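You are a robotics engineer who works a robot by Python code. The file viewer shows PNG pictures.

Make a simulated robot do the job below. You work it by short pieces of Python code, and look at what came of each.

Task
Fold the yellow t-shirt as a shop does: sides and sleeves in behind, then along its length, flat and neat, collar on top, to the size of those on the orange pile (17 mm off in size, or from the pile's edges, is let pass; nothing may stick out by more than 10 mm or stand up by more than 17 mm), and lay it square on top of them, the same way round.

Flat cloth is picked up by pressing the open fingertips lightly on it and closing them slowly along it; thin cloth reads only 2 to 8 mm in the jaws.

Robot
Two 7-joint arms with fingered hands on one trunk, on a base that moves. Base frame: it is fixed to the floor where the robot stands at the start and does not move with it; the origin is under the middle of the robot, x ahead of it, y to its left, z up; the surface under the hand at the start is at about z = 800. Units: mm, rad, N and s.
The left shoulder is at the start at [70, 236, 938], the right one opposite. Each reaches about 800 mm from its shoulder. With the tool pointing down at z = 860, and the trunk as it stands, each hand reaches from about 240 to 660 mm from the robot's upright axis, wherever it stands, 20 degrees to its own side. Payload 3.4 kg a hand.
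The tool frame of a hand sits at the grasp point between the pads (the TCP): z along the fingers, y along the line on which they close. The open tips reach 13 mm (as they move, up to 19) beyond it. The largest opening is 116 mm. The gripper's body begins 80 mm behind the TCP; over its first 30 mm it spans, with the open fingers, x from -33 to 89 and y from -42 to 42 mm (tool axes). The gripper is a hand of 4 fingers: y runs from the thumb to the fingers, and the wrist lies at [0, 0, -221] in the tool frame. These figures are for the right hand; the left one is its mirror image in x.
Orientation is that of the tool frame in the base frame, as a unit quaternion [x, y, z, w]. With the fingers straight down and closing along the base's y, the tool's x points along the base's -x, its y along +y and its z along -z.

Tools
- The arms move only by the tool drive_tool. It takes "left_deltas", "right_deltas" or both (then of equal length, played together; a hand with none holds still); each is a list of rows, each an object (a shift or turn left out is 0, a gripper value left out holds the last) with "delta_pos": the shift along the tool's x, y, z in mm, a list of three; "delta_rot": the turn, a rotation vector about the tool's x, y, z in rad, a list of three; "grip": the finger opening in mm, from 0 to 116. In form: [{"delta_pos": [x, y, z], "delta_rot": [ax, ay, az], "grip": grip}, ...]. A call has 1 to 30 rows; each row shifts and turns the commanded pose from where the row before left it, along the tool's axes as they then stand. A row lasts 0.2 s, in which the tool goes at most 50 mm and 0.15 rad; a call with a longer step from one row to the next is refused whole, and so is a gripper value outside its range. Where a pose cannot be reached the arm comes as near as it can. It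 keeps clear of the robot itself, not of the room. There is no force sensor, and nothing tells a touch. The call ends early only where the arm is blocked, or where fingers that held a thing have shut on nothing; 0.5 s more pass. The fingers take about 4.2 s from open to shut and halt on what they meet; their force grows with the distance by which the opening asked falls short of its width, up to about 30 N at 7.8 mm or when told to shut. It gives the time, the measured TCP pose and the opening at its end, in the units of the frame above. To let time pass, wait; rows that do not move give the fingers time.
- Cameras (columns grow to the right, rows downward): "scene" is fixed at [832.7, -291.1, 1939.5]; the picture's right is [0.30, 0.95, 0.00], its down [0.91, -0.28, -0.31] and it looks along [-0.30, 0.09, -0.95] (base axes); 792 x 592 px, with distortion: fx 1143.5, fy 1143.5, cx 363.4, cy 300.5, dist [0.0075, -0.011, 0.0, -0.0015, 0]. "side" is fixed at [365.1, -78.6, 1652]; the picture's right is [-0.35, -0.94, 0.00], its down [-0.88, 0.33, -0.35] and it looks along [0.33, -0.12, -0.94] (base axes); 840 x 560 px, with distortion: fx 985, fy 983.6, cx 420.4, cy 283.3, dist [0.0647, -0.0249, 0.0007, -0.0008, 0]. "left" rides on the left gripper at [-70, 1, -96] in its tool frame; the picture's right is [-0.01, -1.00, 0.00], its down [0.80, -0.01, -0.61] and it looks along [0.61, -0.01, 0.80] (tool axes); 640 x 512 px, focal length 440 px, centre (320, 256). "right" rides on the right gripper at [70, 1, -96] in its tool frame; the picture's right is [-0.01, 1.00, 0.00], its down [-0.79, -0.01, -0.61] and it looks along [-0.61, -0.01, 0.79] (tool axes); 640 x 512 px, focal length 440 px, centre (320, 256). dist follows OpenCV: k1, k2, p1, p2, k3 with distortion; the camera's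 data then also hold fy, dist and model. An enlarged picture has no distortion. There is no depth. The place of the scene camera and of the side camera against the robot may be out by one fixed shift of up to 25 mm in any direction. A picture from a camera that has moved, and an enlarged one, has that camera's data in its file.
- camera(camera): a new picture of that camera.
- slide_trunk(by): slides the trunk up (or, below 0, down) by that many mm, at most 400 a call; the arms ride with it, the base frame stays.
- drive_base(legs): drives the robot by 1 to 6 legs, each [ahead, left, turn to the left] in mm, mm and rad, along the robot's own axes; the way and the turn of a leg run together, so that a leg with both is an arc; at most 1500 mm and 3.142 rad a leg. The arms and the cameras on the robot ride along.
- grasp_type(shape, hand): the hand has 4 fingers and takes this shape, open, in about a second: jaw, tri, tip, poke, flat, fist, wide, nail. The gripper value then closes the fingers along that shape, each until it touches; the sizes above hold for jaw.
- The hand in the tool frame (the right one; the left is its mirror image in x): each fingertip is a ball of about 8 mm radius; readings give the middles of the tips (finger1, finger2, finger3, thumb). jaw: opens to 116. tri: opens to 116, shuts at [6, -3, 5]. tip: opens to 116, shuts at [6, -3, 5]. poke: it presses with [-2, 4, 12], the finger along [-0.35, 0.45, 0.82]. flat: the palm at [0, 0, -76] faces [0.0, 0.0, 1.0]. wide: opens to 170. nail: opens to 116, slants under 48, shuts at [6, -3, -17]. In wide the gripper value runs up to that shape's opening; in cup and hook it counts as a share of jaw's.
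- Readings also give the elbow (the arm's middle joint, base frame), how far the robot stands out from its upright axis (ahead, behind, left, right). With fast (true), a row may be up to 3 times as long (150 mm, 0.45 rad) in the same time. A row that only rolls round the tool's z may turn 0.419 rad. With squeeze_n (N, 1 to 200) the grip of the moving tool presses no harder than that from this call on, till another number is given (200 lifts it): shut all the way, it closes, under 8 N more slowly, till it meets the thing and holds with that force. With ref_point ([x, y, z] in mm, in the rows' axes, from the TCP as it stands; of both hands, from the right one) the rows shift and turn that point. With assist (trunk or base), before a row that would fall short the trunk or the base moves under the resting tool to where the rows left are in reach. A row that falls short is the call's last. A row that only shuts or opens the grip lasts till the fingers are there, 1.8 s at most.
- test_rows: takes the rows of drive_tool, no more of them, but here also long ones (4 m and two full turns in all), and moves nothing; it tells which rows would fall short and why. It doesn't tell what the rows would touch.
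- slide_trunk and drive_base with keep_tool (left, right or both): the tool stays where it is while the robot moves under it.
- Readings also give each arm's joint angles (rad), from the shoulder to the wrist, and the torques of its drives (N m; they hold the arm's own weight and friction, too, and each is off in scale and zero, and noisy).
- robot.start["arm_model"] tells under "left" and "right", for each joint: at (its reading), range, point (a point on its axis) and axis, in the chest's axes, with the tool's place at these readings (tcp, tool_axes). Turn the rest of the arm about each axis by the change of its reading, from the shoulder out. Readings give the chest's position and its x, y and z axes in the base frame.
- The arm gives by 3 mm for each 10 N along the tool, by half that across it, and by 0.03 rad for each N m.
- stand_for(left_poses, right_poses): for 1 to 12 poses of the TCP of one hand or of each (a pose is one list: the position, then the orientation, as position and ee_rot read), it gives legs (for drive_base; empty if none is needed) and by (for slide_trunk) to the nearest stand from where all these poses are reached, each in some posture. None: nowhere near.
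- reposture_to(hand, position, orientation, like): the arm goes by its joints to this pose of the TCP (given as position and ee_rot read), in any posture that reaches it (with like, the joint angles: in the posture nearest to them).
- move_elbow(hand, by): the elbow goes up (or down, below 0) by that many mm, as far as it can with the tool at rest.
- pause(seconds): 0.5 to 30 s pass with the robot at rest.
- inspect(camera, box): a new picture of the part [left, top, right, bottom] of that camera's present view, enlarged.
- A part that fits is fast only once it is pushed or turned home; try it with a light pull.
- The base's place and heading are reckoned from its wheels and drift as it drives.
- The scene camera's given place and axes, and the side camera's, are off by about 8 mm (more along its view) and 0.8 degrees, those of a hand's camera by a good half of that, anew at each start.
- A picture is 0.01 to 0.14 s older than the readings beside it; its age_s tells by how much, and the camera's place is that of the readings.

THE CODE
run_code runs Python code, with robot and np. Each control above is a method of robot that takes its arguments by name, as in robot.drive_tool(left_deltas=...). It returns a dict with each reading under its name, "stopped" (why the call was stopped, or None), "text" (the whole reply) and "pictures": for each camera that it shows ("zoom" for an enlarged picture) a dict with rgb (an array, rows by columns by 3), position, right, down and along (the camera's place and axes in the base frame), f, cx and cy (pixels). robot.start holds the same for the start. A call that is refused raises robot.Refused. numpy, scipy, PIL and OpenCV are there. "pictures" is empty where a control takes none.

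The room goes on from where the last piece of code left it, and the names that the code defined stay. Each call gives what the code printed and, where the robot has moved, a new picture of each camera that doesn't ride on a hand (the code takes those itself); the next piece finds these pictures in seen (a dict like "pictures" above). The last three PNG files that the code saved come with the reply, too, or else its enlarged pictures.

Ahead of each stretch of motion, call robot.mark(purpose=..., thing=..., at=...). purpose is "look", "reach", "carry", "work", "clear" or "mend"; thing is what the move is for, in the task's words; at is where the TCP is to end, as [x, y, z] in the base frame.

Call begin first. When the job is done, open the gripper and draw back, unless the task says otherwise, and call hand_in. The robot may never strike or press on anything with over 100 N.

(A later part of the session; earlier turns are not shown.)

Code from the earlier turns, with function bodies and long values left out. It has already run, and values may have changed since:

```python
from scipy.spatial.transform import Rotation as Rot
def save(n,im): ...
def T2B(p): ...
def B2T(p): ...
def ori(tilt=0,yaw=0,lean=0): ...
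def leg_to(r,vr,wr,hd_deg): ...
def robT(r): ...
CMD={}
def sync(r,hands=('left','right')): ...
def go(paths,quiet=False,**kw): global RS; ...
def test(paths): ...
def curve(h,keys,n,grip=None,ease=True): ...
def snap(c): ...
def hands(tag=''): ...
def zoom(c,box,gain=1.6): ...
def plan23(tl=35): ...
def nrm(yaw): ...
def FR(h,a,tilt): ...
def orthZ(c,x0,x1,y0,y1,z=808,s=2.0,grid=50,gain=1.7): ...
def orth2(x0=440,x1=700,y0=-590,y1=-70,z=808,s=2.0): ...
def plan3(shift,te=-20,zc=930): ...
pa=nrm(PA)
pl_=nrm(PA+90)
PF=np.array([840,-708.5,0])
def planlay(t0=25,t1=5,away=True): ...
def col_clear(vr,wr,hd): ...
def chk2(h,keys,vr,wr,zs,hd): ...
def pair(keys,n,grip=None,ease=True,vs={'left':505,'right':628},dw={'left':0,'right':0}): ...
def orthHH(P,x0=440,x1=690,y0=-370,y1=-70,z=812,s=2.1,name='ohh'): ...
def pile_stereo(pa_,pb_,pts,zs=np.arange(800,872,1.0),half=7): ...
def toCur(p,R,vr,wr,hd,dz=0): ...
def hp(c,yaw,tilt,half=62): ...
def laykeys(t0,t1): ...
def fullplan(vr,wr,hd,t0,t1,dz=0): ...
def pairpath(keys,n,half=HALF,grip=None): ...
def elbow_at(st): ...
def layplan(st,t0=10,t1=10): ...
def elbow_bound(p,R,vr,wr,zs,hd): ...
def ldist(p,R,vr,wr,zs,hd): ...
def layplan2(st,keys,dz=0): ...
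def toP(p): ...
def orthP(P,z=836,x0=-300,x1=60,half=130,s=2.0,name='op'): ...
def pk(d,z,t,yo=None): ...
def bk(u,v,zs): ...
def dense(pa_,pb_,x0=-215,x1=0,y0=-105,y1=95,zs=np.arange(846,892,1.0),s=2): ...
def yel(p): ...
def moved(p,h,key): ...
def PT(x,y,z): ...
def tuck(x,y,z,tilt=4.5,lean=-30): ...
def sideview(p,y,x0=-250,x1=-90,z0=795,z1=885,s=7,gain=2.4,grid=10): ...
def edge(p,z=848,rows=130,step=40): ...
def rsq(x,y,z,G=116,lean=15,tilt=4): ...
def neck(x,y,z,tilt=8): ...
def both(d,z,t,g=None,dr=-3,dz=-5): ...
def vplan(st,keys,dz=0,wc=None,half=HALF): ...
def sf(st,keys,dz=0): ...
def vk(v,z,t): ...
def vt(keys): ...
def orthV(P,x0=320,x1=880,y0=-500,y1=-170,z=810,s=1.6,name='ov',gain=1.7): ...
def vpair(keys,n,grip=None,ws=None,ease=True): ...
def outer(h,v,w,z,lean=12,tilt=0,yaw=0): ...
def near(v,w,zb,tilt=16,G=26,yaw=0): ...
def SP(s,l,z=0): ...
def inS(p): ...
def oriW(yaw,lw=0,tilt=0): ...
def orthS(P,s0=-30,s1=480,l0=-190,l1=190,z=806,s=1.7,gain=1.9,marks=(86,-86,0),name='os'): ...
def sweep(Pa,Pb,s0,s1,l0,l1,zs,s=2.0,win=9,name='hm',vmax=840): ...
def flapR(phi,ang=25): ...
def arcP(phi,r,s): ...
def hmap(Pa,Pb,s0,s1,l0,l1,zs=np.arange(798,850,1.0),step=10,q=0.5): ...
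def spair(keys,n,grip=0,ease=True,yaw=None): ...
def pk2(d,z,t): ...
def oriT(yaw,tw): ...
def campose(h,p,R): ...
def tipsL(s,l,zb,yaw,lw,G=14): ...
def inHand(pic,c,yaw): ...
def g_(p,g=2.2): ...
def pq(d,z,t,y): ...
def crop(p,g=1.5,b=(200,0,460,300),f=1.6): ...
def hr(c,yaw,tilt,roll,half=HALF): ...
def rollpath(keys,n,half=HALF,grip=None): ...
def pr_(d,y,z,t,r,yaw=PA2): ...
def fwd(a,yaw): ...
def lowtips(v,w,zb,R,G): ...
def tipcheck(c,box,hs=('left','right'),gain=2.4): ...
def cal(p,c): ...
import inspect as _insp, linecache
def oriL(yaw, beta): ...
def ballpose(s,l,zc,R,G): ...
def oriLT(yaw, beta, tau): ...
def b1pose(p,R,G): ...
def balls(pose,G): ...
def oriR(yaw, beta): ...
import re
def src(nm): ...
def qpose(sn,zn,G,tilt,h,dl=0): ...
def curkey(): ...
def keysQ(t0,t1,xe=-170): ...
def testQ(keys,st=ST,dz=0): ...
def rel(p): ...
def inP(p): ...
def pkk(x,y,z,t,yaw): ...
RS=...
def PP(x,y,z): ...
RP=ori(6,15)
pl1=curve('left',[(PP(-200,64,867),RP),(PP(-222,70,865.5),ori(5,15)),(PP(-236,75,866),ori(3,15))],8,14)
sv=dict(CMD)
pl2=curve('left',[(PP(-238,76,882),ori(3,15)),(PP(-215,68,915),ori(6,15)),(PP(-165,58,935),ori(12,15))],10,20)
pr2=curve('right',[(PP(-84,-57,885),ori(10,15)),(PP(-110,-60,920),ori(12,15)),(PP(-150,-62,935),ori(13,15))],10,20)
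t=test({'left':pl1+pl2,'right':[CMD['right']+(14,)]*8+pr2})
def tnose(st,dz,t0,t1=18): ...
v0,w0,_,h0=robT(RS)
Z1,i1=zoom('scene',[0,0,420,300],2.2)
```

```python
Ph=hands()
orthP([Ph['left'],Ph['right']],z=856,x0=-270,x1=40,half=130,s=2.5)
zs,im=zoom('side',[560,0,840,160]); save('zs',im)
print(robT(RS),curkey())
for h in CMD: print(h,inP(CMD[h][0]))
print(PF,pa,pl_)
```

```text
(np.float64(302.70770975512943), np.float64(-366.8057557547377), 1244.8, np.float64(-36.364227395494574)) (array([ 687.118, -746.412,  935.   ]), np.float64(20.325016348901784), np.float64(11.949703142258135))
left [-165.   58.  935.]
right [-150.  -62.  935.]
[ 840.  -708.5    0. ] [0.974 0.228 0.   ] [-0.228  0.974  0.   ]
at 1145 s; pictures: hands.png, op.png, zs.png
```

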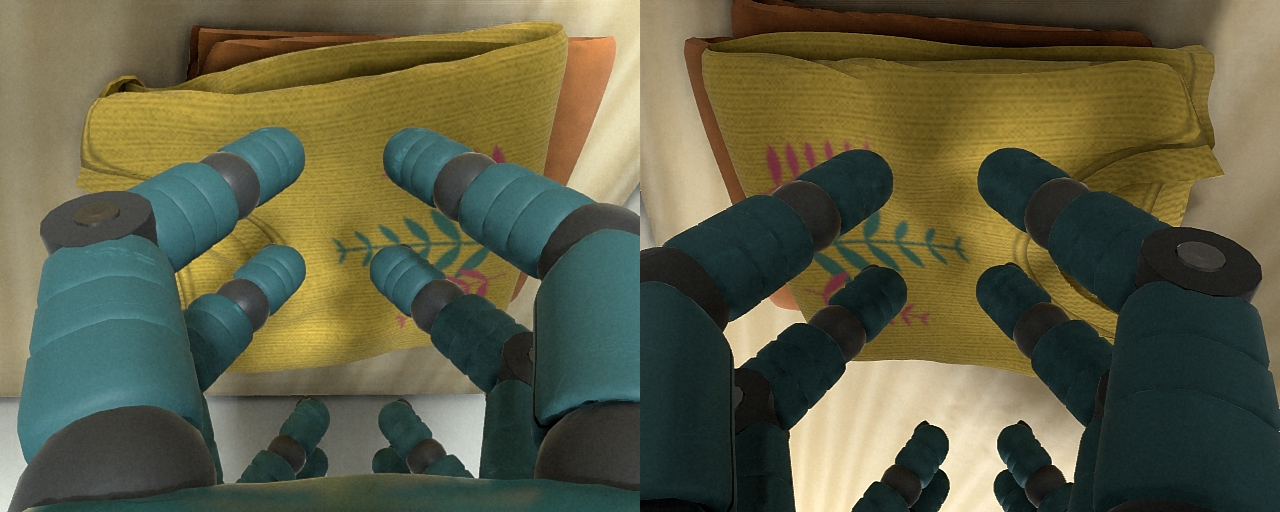

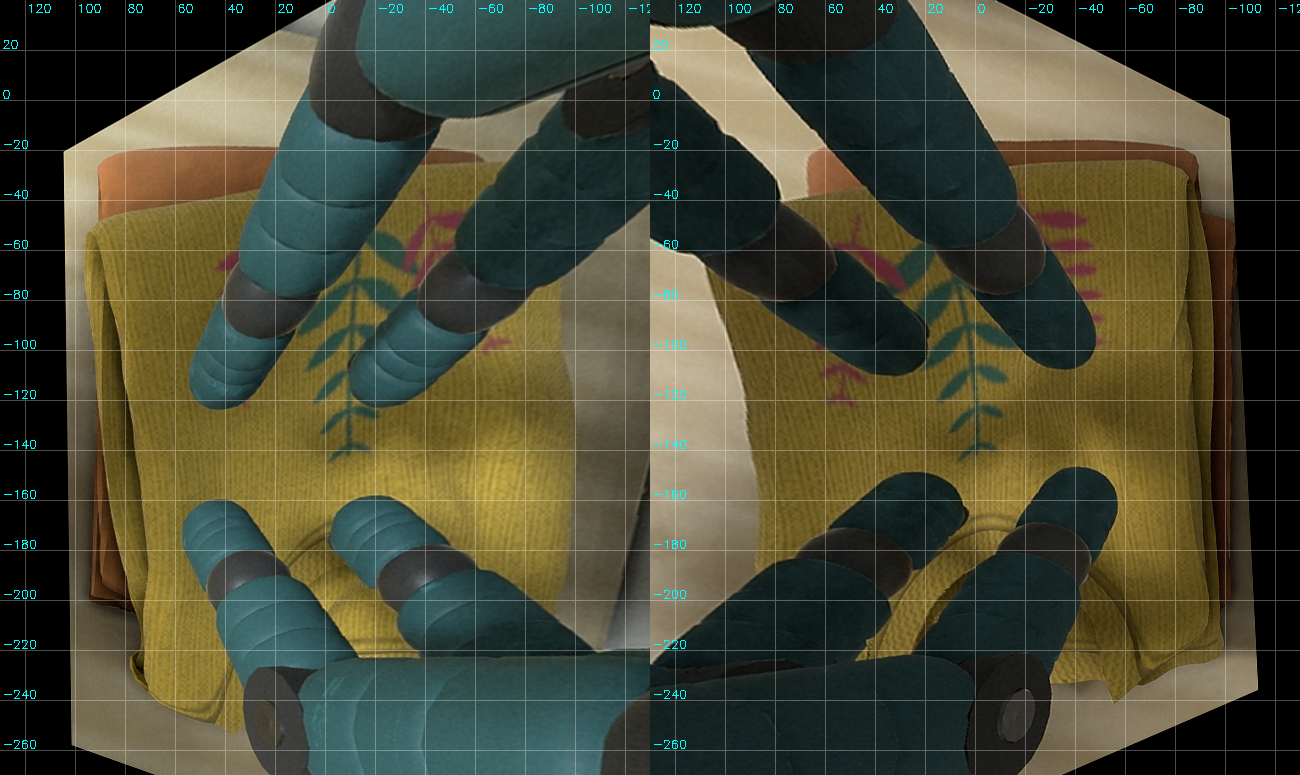

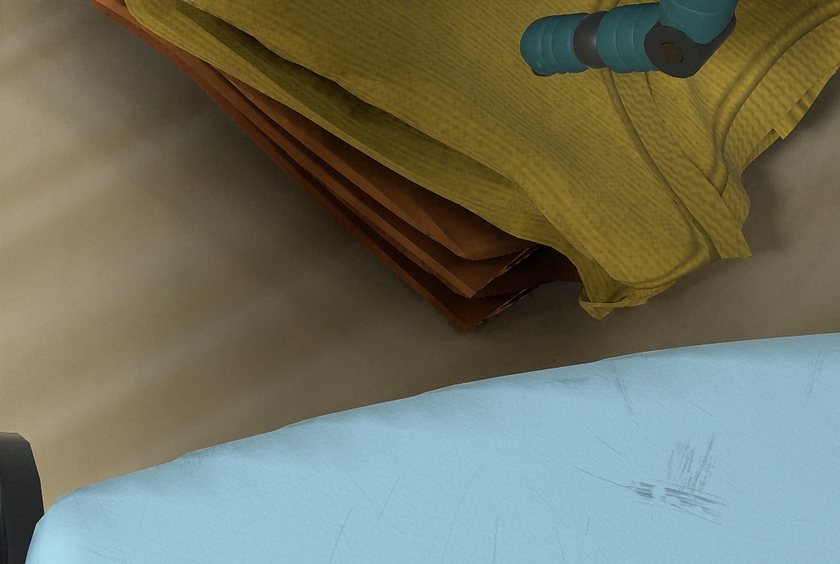

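```python
st=(326,-367,-27.8)
print(col_clear(*st),elbow_at(st).round(),tnose(st,0,4))
leg=leg_to(RS,*st); print(leg)
v0,w0,_,h0=robT(RS)
c=curkey()[0]; cn=Rot.from_euler('z',st[2]-h0,degrees=True).apply(c-[v0,w0,0])+[st[0],st[1],0]
print(inP(cn))
robot.mark(purpose='reach',thing='the fold of the yellow t-shirt',at=T2B(PP(-44,0,864)).tolist())
RS=robot.drive_base(legs=[leg]); print(RS['stopped']); sync(RS); print(robT(RS))
for h in CMD: print(h,inP(CMD[h][0]))
print(B2T(RS['right_elbow']).round())
Ph=hands()
orthP([Ph['left'],Ph['right']],z=846,x0=-270,x1=40,half=130,s=2.5)
```

```text
(21, 122) [ 463. -814. 1260.] OK
[19.856922752772313, 12.218120036261361, 0.14947396594087892]
[-70.   40.4 935. ]
stopped in leg 1: the robot was blocked (the scanner: something stands in the base's way); the commanded pose is now the measured one
(np.float64(306.56302823870675), np.float64(-370.7168322549084), 1244.8, np.float64(-34.58805823058902))
left [-147.8   67.   934.9]
right [-129.1  -52.8  935.3]
[ 393. -827. 1260.]
at 1148 s; pictures: scene, side, hands.png, op.png
```

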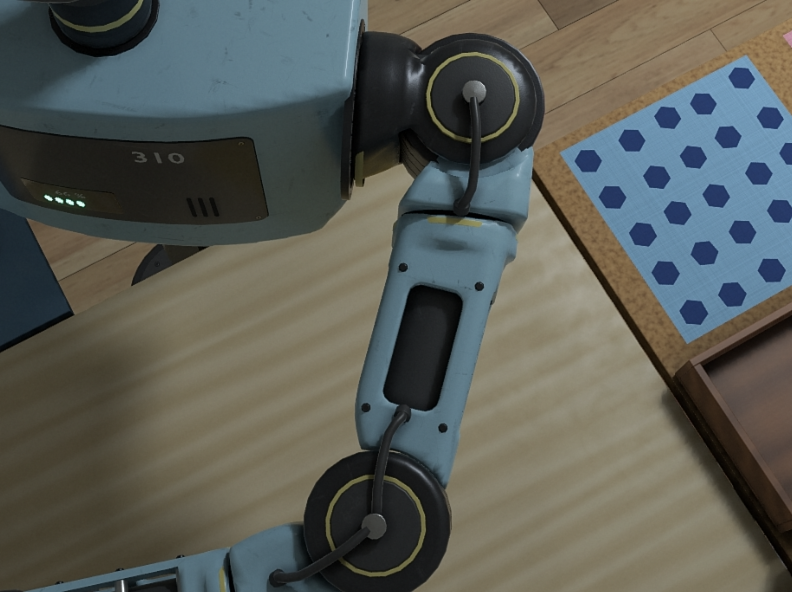

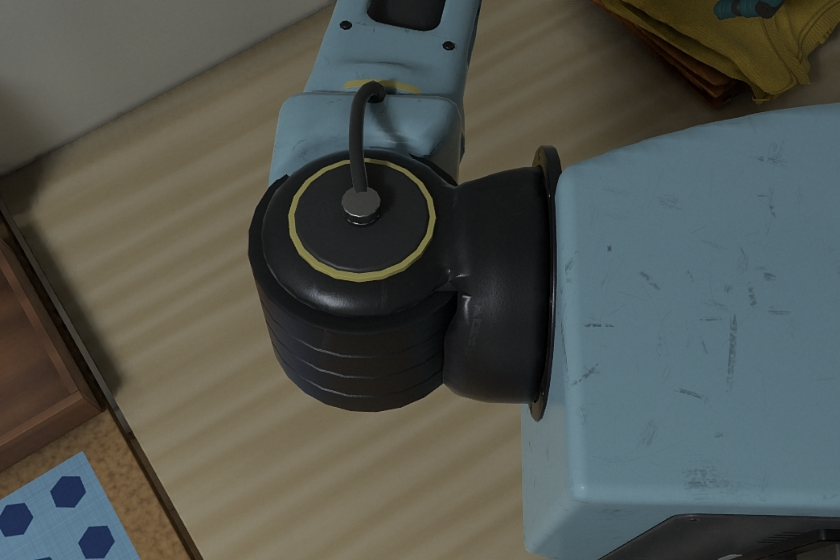

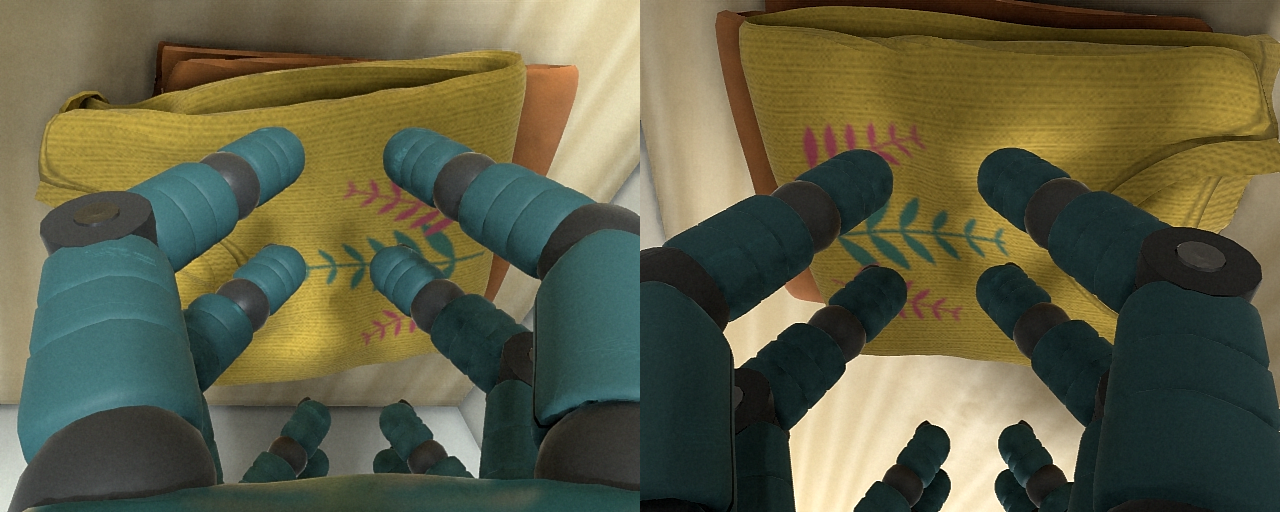

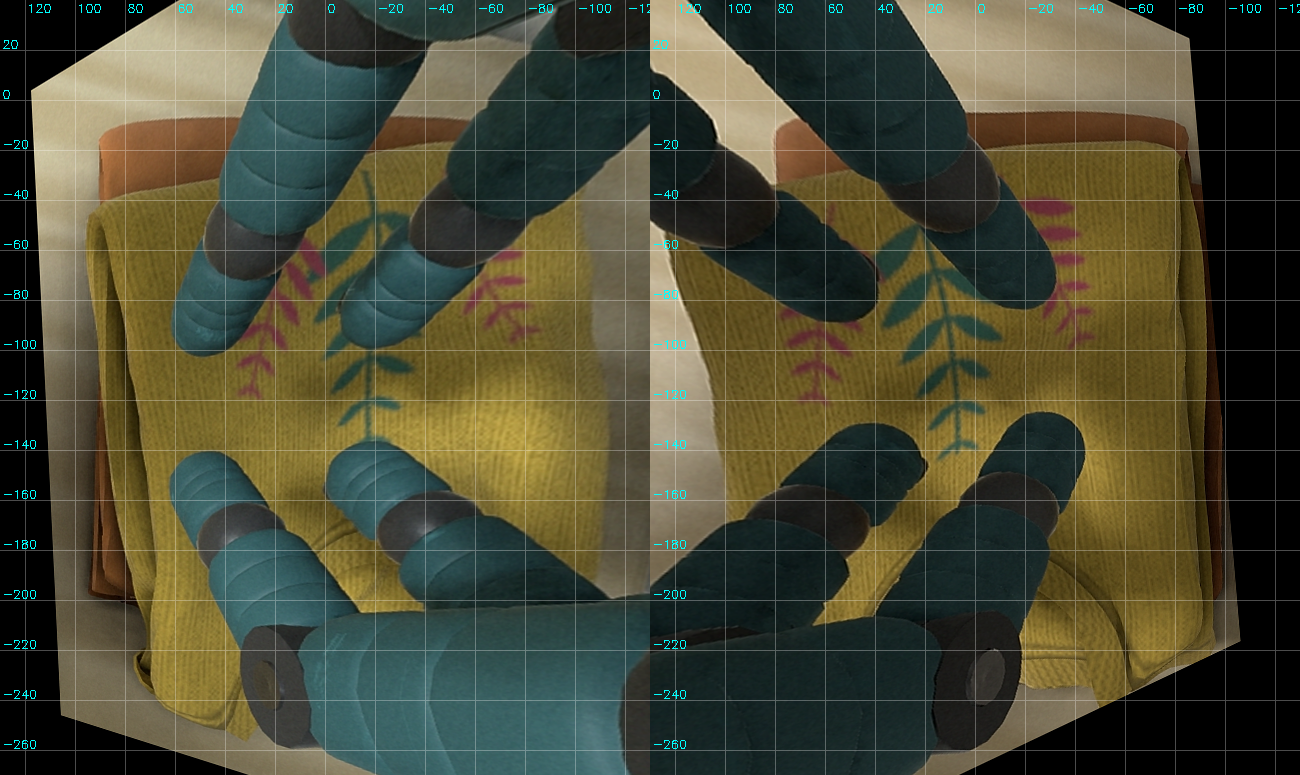

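```python
print(RS['text'])
import inspect as _i
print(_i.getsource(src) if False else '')
s0=robT(RS)
for st in [(306.6,-370.7,-34.6),(306,-371,-30),(306,-371,-27),(306,-371,-22),(300,-385,-27),(295,-400,-27),(290,-420,-25),(300,-400,-30)]:
    print(st,col_clear(*st),elbow_at(st).round(),[ (dz,t0,tnose(st,dz,t0)) for dz in (0,) for t0 in (4,12)])
```

```text
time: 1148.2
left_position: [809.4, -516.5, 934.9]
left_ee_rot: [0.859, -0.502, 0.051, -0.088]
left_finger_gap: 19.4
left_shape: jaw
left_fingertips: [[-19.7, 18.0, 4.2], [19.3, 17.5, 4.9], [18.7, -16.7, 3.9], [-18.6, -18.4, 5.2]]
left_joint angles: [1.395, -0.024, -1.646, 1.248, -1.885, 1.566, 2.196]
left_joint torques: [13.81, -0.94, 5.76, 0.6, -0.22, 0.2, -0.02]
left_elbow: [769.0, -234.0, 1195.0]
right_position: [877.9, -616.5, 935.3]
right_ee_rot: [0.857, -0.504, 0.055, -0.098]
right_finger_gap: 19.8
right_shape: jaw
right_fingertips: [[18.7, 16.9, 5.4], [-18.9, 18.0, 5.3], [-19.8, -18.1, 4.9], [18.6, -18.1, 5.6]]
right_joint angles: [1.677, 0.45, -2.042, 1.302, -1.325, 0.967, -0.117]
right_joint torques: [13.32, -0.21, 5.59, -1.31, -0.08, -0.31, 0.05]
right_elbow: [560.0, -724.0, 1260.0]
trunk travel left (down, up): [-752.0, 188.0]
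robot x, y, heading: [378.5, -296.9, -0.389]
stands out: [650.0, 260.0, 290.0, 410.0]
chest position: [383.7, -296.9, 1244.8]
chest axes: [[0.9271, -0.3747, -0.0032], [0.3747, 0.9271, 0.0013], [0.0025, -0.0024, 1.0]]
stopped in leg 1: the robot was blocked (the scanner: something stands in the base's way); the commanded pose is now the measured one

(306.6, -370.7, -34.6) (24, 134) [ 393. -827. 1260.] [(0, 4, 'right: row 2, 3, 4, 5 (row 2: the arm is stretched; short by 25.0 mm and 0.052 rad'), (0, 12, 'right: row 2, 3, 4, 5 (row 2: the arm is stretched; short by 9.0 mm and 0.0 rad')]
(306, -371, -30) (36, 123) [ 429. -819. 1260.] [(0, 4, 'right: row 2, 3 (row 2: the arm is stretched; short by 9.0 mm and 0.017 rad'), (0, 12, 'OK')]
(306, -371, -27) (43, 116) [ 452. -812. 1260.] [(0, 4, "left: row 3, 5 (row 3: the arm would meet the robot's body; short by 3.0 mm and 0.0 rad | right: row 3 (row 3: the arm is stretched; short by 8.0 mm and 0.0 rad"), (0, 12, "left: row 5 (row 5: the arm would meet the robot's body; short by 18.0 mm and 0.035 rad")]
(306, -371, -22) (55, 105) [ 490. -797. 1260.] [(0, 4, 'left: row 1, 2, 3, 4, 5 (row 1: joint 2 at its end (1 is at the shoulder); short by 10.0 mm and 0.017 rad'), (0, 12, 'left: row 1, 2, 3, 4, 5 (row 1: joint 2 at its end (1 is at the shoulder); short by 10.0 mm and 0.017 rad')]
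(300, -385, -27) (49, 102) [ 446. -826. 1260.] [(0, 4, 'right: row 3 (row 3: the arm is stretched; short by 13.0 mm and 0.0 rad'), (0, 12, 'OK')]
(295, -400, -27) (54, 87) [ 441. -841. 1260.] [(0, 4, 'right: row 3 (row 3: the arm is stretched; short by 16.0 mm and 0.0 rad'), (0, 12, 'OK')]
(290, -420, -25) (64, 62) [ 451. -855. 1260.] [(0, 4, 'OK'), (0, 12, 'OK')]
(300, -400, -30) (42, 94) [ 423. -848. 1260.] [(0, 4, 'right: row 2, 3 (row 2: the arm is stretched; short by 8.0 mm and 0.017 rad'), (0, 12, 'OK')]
at 1148 s; pictures: scene, side
```

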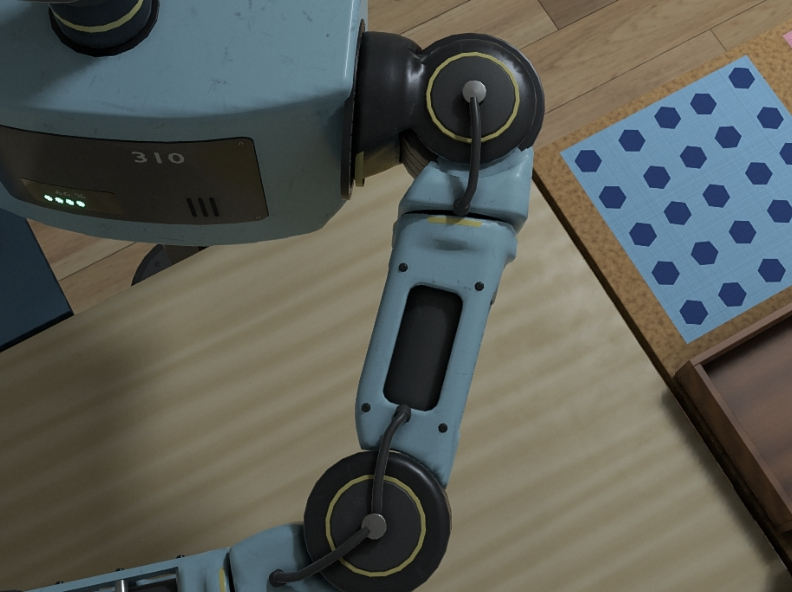

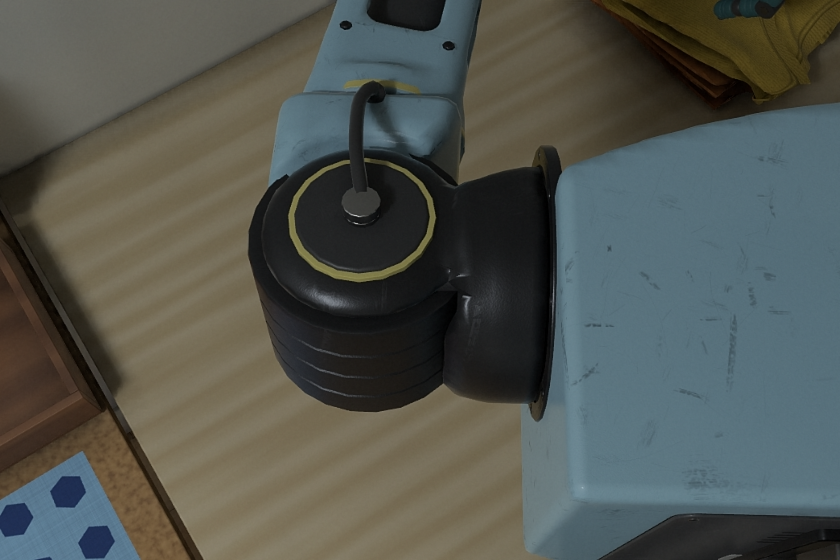

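```python
s0=robT(RS); stc=(s0[0],s0[1],s0[3])
for dz in (-15,-30,-50,-70):
    for t0 in (4,10,16):
        print(dz,t0,tnose(stc,dz,t0))
```

```text
-15 4 right: row 2, 3, 4, 5 (row 2: the arm is stretched; short by 23.0 mm and 0.052 rad
-15 10 right: row 2, 3, 4, 5 (row 2: the arm is stretched; short by 10.0 mm and 0.0 rad
-15 16 right: row 5 (row 5: the arm is stretched; short by 25.0 mm and 0.052 rad
-30 4 right: row 2, 3, 4, 5 (row 2: the arm is stretched; short by 20.0 mm and 0.052 rad
-30 10 right: row 2, 3, 4, 5 (row 2: the arm is stretched; short by 7.0 mm and 0.0 rad
-30 16 right: row 5 (row 5: the arm is stretched; short by 18.0 mm and 0.035 rad
-50 4 right: row 2, 3, 4, 5 (row 2: the arm is stretched; short by 17.0 mm and 0.035 rad
-50 10 right: row 3, 5 (row 3: the arm is stretched; short by 15.0 mm and 0.0 rad
-50 16 right: row 5 (row 5: the arm is stretched; short by 12.0 mm and 0.017 rad
-70 4 right: row 2, 3, 4, 5 (row 2: the arm is stretched; short by 15.0 mm and 0.035 rad
-70 10 right: row 5 (row 5: the arm is stretched; short by 13.0 mm and 0.035 rad
-70 16 right: row 5 (row 5: the arm is stretched; short by 6.0 mm and 0.017 rad
at 1148 s; pictures: scene, side
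```

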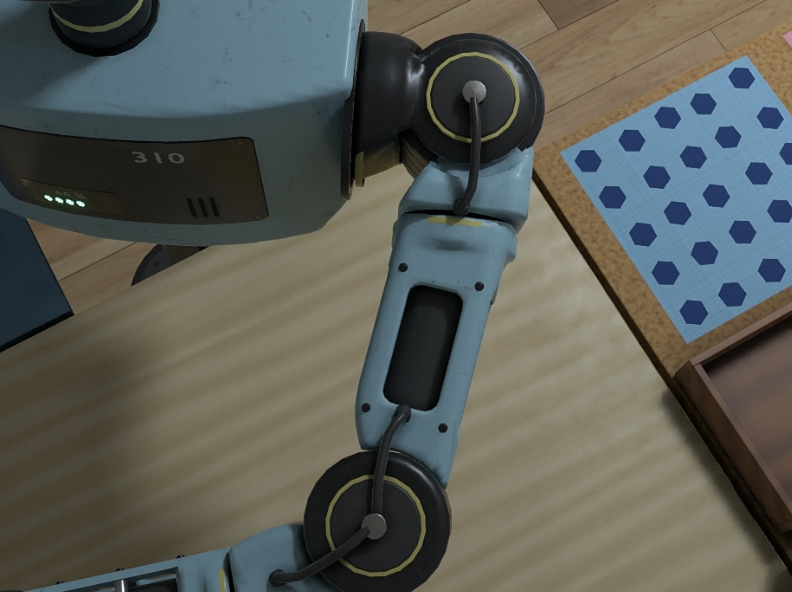

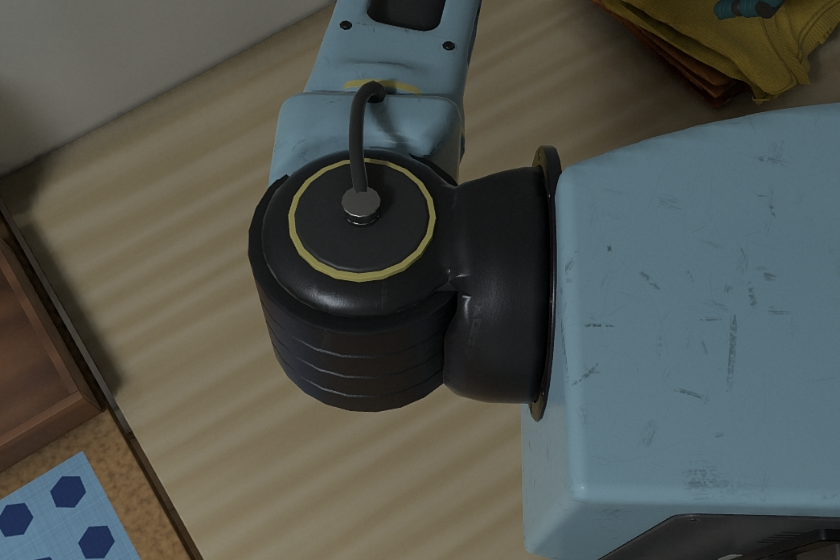

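```python
r=src('src'); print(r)
```

```text
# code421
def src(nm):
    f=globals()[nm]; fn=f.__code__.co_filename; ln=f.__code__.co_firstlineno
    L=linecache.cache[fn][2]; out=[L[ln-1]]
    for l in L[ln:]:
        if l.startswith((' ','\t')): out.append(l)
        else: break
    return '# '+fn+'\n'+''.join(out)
at 1148 s; pictures: none, as the robot has not moved
```

```python
ks=sorted([k for k in linecache.cache if re.fullmatch(r'code\d+',k)],key=lambda k:int(k[4:]))
print(len(ks))
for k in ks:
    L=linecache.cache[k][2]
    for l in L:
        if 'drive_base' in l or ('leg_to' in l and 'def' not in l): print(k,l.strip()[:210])
```

```text
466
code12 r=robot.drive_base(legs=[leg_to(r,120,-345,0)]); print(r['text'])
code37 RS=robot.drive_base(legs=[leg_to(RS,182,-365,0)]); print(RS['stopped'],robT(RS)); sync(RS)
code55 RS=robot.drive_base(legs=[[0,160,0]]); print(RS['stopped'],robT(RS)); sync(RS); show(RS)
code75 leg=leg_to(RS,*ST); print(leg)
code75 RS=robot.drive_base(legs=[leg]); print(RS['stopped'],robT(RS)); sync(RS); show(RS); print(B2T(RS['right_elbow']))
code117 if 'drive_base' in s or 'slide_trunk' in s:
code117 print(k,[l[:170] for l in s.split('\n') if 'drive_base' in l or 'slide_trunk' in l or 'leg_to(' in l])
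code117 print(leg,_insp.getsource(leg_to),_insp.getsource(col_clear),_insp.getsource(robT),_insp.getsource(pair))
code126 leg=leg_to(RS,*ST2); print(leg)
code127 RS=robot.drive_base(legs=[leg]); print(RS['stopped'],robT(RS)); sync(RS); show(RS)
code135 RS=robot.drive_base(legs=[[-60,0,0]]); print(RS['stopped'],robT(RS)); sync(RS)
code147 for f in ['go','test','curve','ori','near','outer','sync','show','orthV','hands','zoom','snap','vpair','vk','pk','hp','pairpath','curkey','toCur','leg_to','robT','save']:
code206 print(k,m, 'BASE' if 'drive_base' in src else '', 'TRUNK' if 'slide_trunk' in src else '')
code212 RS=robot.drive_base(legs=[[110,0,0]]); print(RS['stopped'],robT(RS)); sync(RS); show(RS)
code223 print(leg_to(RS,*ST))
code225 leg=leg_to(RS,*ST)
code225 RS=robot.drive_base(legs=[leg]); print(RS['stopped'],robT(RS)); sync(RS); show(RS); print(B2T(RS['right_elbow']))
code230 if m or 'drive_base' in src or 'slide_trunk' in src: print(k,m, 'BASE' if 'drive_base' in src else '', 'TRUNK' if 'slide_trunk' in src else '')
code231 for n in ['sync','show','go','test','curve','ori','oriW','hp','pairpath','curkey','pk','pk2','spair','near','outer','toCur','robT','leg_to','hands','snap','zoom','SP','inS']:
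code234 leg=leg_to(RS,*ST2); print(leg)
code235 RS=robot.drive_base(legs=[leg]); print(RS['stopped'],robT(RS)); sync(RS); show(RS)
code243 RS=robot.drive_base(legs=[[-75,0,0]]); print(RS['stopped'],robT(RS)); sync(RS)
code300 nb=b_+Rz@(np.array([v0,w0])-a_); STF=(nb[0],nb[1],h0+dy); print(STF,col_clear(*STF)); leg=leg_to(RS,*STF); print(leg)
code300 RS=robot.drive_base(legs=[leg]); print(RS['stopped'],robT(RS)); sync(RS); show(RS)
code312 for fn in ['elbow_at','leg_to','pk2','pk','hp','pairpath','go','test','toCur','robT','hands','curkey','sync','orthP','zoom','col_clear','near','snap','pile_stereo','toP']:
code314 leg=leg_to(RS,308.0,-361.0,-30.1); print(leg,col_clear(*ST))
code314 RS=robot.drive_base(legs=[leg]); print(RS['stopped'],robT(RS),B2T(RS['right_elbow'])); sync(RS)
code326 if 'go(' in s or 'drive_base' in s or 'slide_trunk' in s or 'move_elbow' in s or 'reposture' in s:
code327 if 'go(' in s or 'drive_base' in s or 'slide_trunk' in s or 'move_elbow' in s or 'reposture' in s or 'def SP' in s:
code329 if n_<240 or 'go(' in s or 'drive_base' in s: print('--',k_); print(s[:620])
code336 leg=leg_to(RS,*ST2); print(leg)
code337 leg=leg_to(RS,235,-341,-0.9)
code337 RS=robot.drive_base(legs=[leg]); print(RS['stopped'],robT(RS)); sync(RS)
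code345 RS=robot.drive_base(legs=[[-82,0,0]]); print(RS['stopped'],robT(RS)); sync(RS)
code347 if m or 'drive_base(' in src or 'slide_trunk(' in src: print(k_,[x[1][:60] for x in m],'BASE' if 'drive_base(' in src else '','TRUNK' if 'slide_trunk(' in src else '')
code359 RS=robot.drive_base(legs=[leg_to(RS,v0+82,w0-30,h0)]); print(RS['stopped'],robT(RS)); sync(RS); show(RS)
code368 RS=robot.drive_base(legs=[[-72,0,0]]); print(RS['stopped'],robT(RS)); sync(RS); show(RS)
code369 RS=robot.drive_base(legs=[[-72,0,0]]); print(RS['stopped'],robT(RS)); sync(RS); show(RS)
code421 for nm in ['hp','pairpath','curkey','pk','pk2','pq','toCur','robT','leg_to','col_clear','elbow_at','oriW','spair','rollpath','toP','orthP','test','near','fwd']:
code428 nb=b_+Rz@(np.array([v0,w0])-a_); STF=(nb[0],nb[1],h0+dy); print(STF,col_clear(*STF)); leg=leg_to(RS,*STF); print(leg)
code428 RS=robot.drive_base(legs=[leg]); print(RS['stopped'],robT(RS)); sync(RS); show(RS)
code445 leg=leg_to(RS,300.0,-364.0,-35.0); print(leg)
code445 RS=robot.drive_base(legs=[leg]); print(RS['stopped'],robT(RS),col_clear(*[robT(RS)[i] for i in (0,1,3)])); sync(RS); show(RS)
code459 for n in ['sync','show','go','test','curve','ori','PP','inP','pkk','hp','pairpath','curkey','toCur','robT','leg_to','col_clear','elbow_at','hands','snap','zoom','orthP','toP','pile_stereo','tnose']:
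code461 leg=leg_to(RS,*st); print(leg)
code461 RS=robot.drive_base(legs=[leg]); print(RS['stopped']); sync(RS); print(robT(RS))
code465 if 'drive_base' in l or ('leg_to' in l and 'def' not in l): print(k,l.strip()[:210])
at 1148 s; pictures: none, as the robot has not moved
```

```python
for st in [(306,-367,-30),(306,-371,-29),(305,-371,-28)]:
  for dz in (0,-30,-60):
    for t0 in (2,6,9):
        print(st,dz,t0,tnose(st,dz,t0))
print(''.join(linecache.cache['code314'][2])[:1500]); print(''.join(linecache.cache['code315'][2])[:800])
```

```text
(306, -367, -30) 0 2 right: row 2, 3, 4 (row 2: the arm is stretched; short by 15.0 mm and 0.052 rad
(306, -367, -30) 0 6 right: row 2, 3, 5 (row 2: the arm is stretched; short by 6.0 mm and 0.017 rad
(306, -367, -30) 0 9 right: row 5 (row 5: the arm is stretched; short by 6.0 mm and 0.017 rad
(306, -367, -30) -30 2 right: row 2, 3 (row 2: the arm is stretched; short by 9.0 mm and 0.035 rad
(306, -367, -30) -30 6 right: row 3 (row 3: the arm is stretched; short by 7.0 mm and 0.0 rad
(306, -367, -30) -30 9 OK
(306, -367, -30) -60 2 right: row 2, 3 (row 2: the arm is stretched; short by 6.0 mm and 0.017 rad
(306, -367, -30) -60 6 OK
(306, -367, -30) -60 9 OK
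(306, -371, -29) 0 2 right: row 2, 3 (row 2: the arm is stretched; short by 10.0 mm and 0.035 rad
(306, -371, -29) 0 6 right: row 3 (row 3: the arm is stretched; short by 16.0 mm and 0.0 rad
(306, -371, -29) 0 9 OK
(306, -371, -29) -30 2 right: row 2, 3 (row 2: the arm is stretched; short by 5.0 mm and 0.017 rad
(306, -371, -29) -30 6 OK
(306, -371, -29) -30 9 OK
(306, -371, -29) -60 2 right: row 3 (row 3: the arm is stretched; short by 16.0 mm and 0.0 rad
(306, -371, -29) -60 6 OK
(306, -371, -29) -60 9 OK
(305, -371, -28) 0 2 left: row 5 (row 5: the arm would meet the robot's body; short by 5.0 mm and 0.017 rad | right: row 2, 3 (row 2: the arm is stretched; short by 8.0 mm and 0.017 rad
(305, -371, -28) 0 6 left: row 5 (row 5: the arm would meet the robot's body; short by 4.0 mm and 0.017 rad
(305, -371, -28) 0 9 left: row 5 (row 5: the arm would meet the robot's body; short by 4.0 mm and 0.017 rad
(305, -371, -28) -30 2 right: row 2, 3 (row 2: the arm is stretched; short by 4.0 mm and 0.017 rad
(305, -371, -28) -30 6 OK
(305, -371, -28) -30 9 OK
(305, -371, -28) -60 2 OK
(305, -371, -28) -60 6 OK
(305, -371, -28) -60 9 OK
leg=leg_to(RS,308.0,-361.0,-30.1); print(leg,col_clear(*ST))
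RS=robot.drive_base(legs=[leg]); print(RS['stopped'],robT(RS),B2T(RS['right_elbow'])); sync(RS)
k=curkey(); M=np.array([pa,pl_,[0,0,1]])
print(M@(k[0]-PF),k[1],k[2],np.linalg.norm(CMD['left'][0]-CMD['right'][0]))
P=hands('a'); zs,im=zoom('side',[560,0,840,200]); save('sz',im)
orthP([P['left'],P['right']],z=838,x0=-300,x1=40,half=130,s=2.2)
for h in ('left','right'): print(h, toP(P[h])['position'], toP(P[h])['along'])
at 1148 s; pictures: scene, side
```

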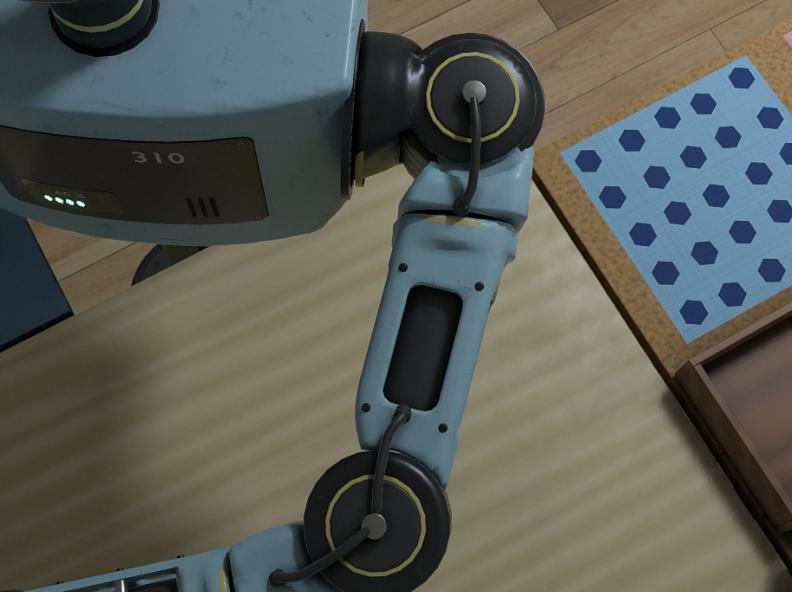

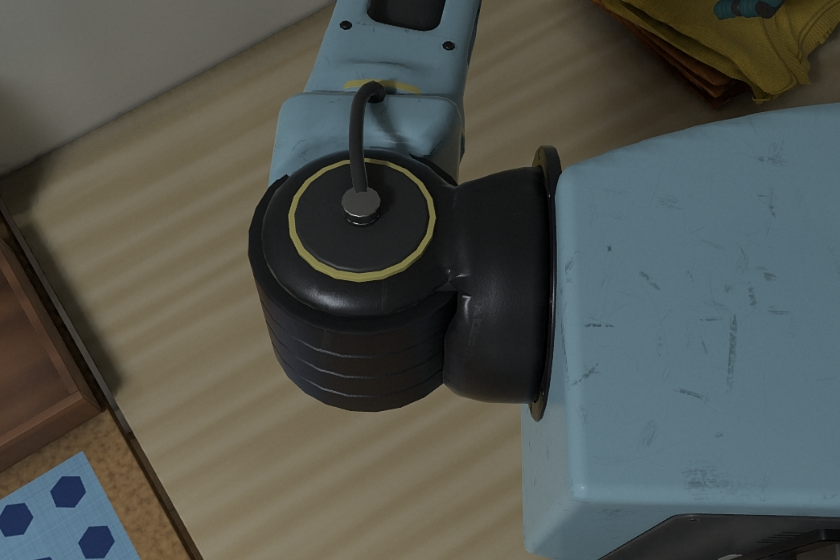

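```python
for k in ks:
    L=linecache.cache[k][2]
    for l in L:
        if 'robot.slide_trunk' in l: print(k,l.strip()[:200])
print(robot.start['chest position'],robot.start['stands out'])
sc=snap('scene'); sd=snap('side')
print(sc['position'],sd['position'])
z1,im1=zoom('scene',[0,100,400,400]); save('z1',im1)
```

```text
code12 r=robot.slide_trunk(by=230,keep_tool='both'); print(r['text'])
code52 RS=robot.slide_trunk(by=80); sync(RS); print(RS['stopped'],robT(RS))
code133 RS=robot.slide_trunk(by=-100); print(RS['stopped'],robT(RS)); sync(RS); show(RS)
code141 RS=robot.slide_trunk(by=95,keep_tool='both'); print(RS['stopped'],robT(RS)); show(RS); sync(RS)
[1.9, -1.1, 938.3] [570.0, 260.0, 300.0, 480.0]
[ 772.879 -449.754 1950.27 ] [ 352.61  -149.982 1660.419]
at 1148 s; pictures: z1.png
```

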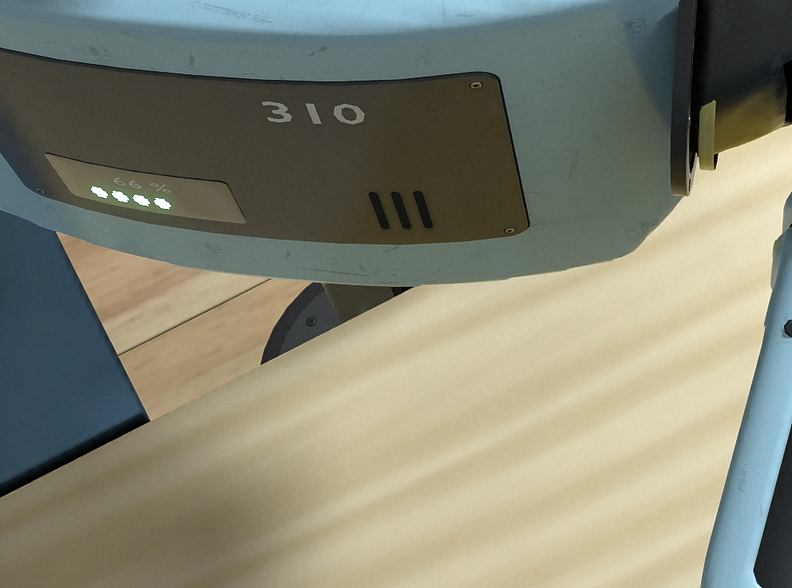

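```python
st=(305.5,-370.5,-29.2)
leg=leg_to(RS,*st); print(leg)
RS=robot.drive_base(legs=[leg]); print(RS['stopped']); sync(RS); print(robT(RS))
for h in CMD: print(h,inP(CMD[h][0]))
print(B2T(RS['right_elbow']).round())
s0=robT(RS); stc=(s0[0],s0[1],s0[3])
for dz in (0,-25,-40,-55):
    for t0 in (2,5,8):
        print(dz,t0,tnose(stc,dz,t0))
Ph=hands()
orthP([Ph['left'],Ph['right']],z=846,x0=-270,x1=40,half=130,s=2.5)
```

```text
[-1.0174775782160332, -0.3776935902667689, 0.0940393564129583]
None
(np.float64(304.2519143016231), np.float64(-370.51997603880653), 1244.8, np.float64(-28.514705602202298))
left [-111.6   99.   934.9]
right [-81.2 -18.3 935.3]
[ 436. -816. 1260.]
0 2 right: row 2, 3 (row 2: the arm is stretched; short by 10.0 mm and 0.035 rad
0 5 right: row 2, 3 (row 2: the arm is stretched; short by 5.0 mm and 0.017 rad
0 8 OK
-25 2 right: row 2, 3 (row 2: the arm is stretched; short by 6.0 mm and 0.017 rad
-25 5 right: row 3 (row 3: the arm is stretched; short by 6.0 mm and 0.0 rad
-25 8 OK
-40 2 right: row 2, 3 (row 2: the arm is stretched; short by 5.0 mm and 0.017 rad
-40 5 OK
-40 8 OK
-55 2 right: row 3 (row 3: the arm is stretched; short by 10.0 mm and 0.0 rad
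-55 5 OK
-55 8 OK
at 1150 s; pictures: scene, side, hands.png, op.png
```

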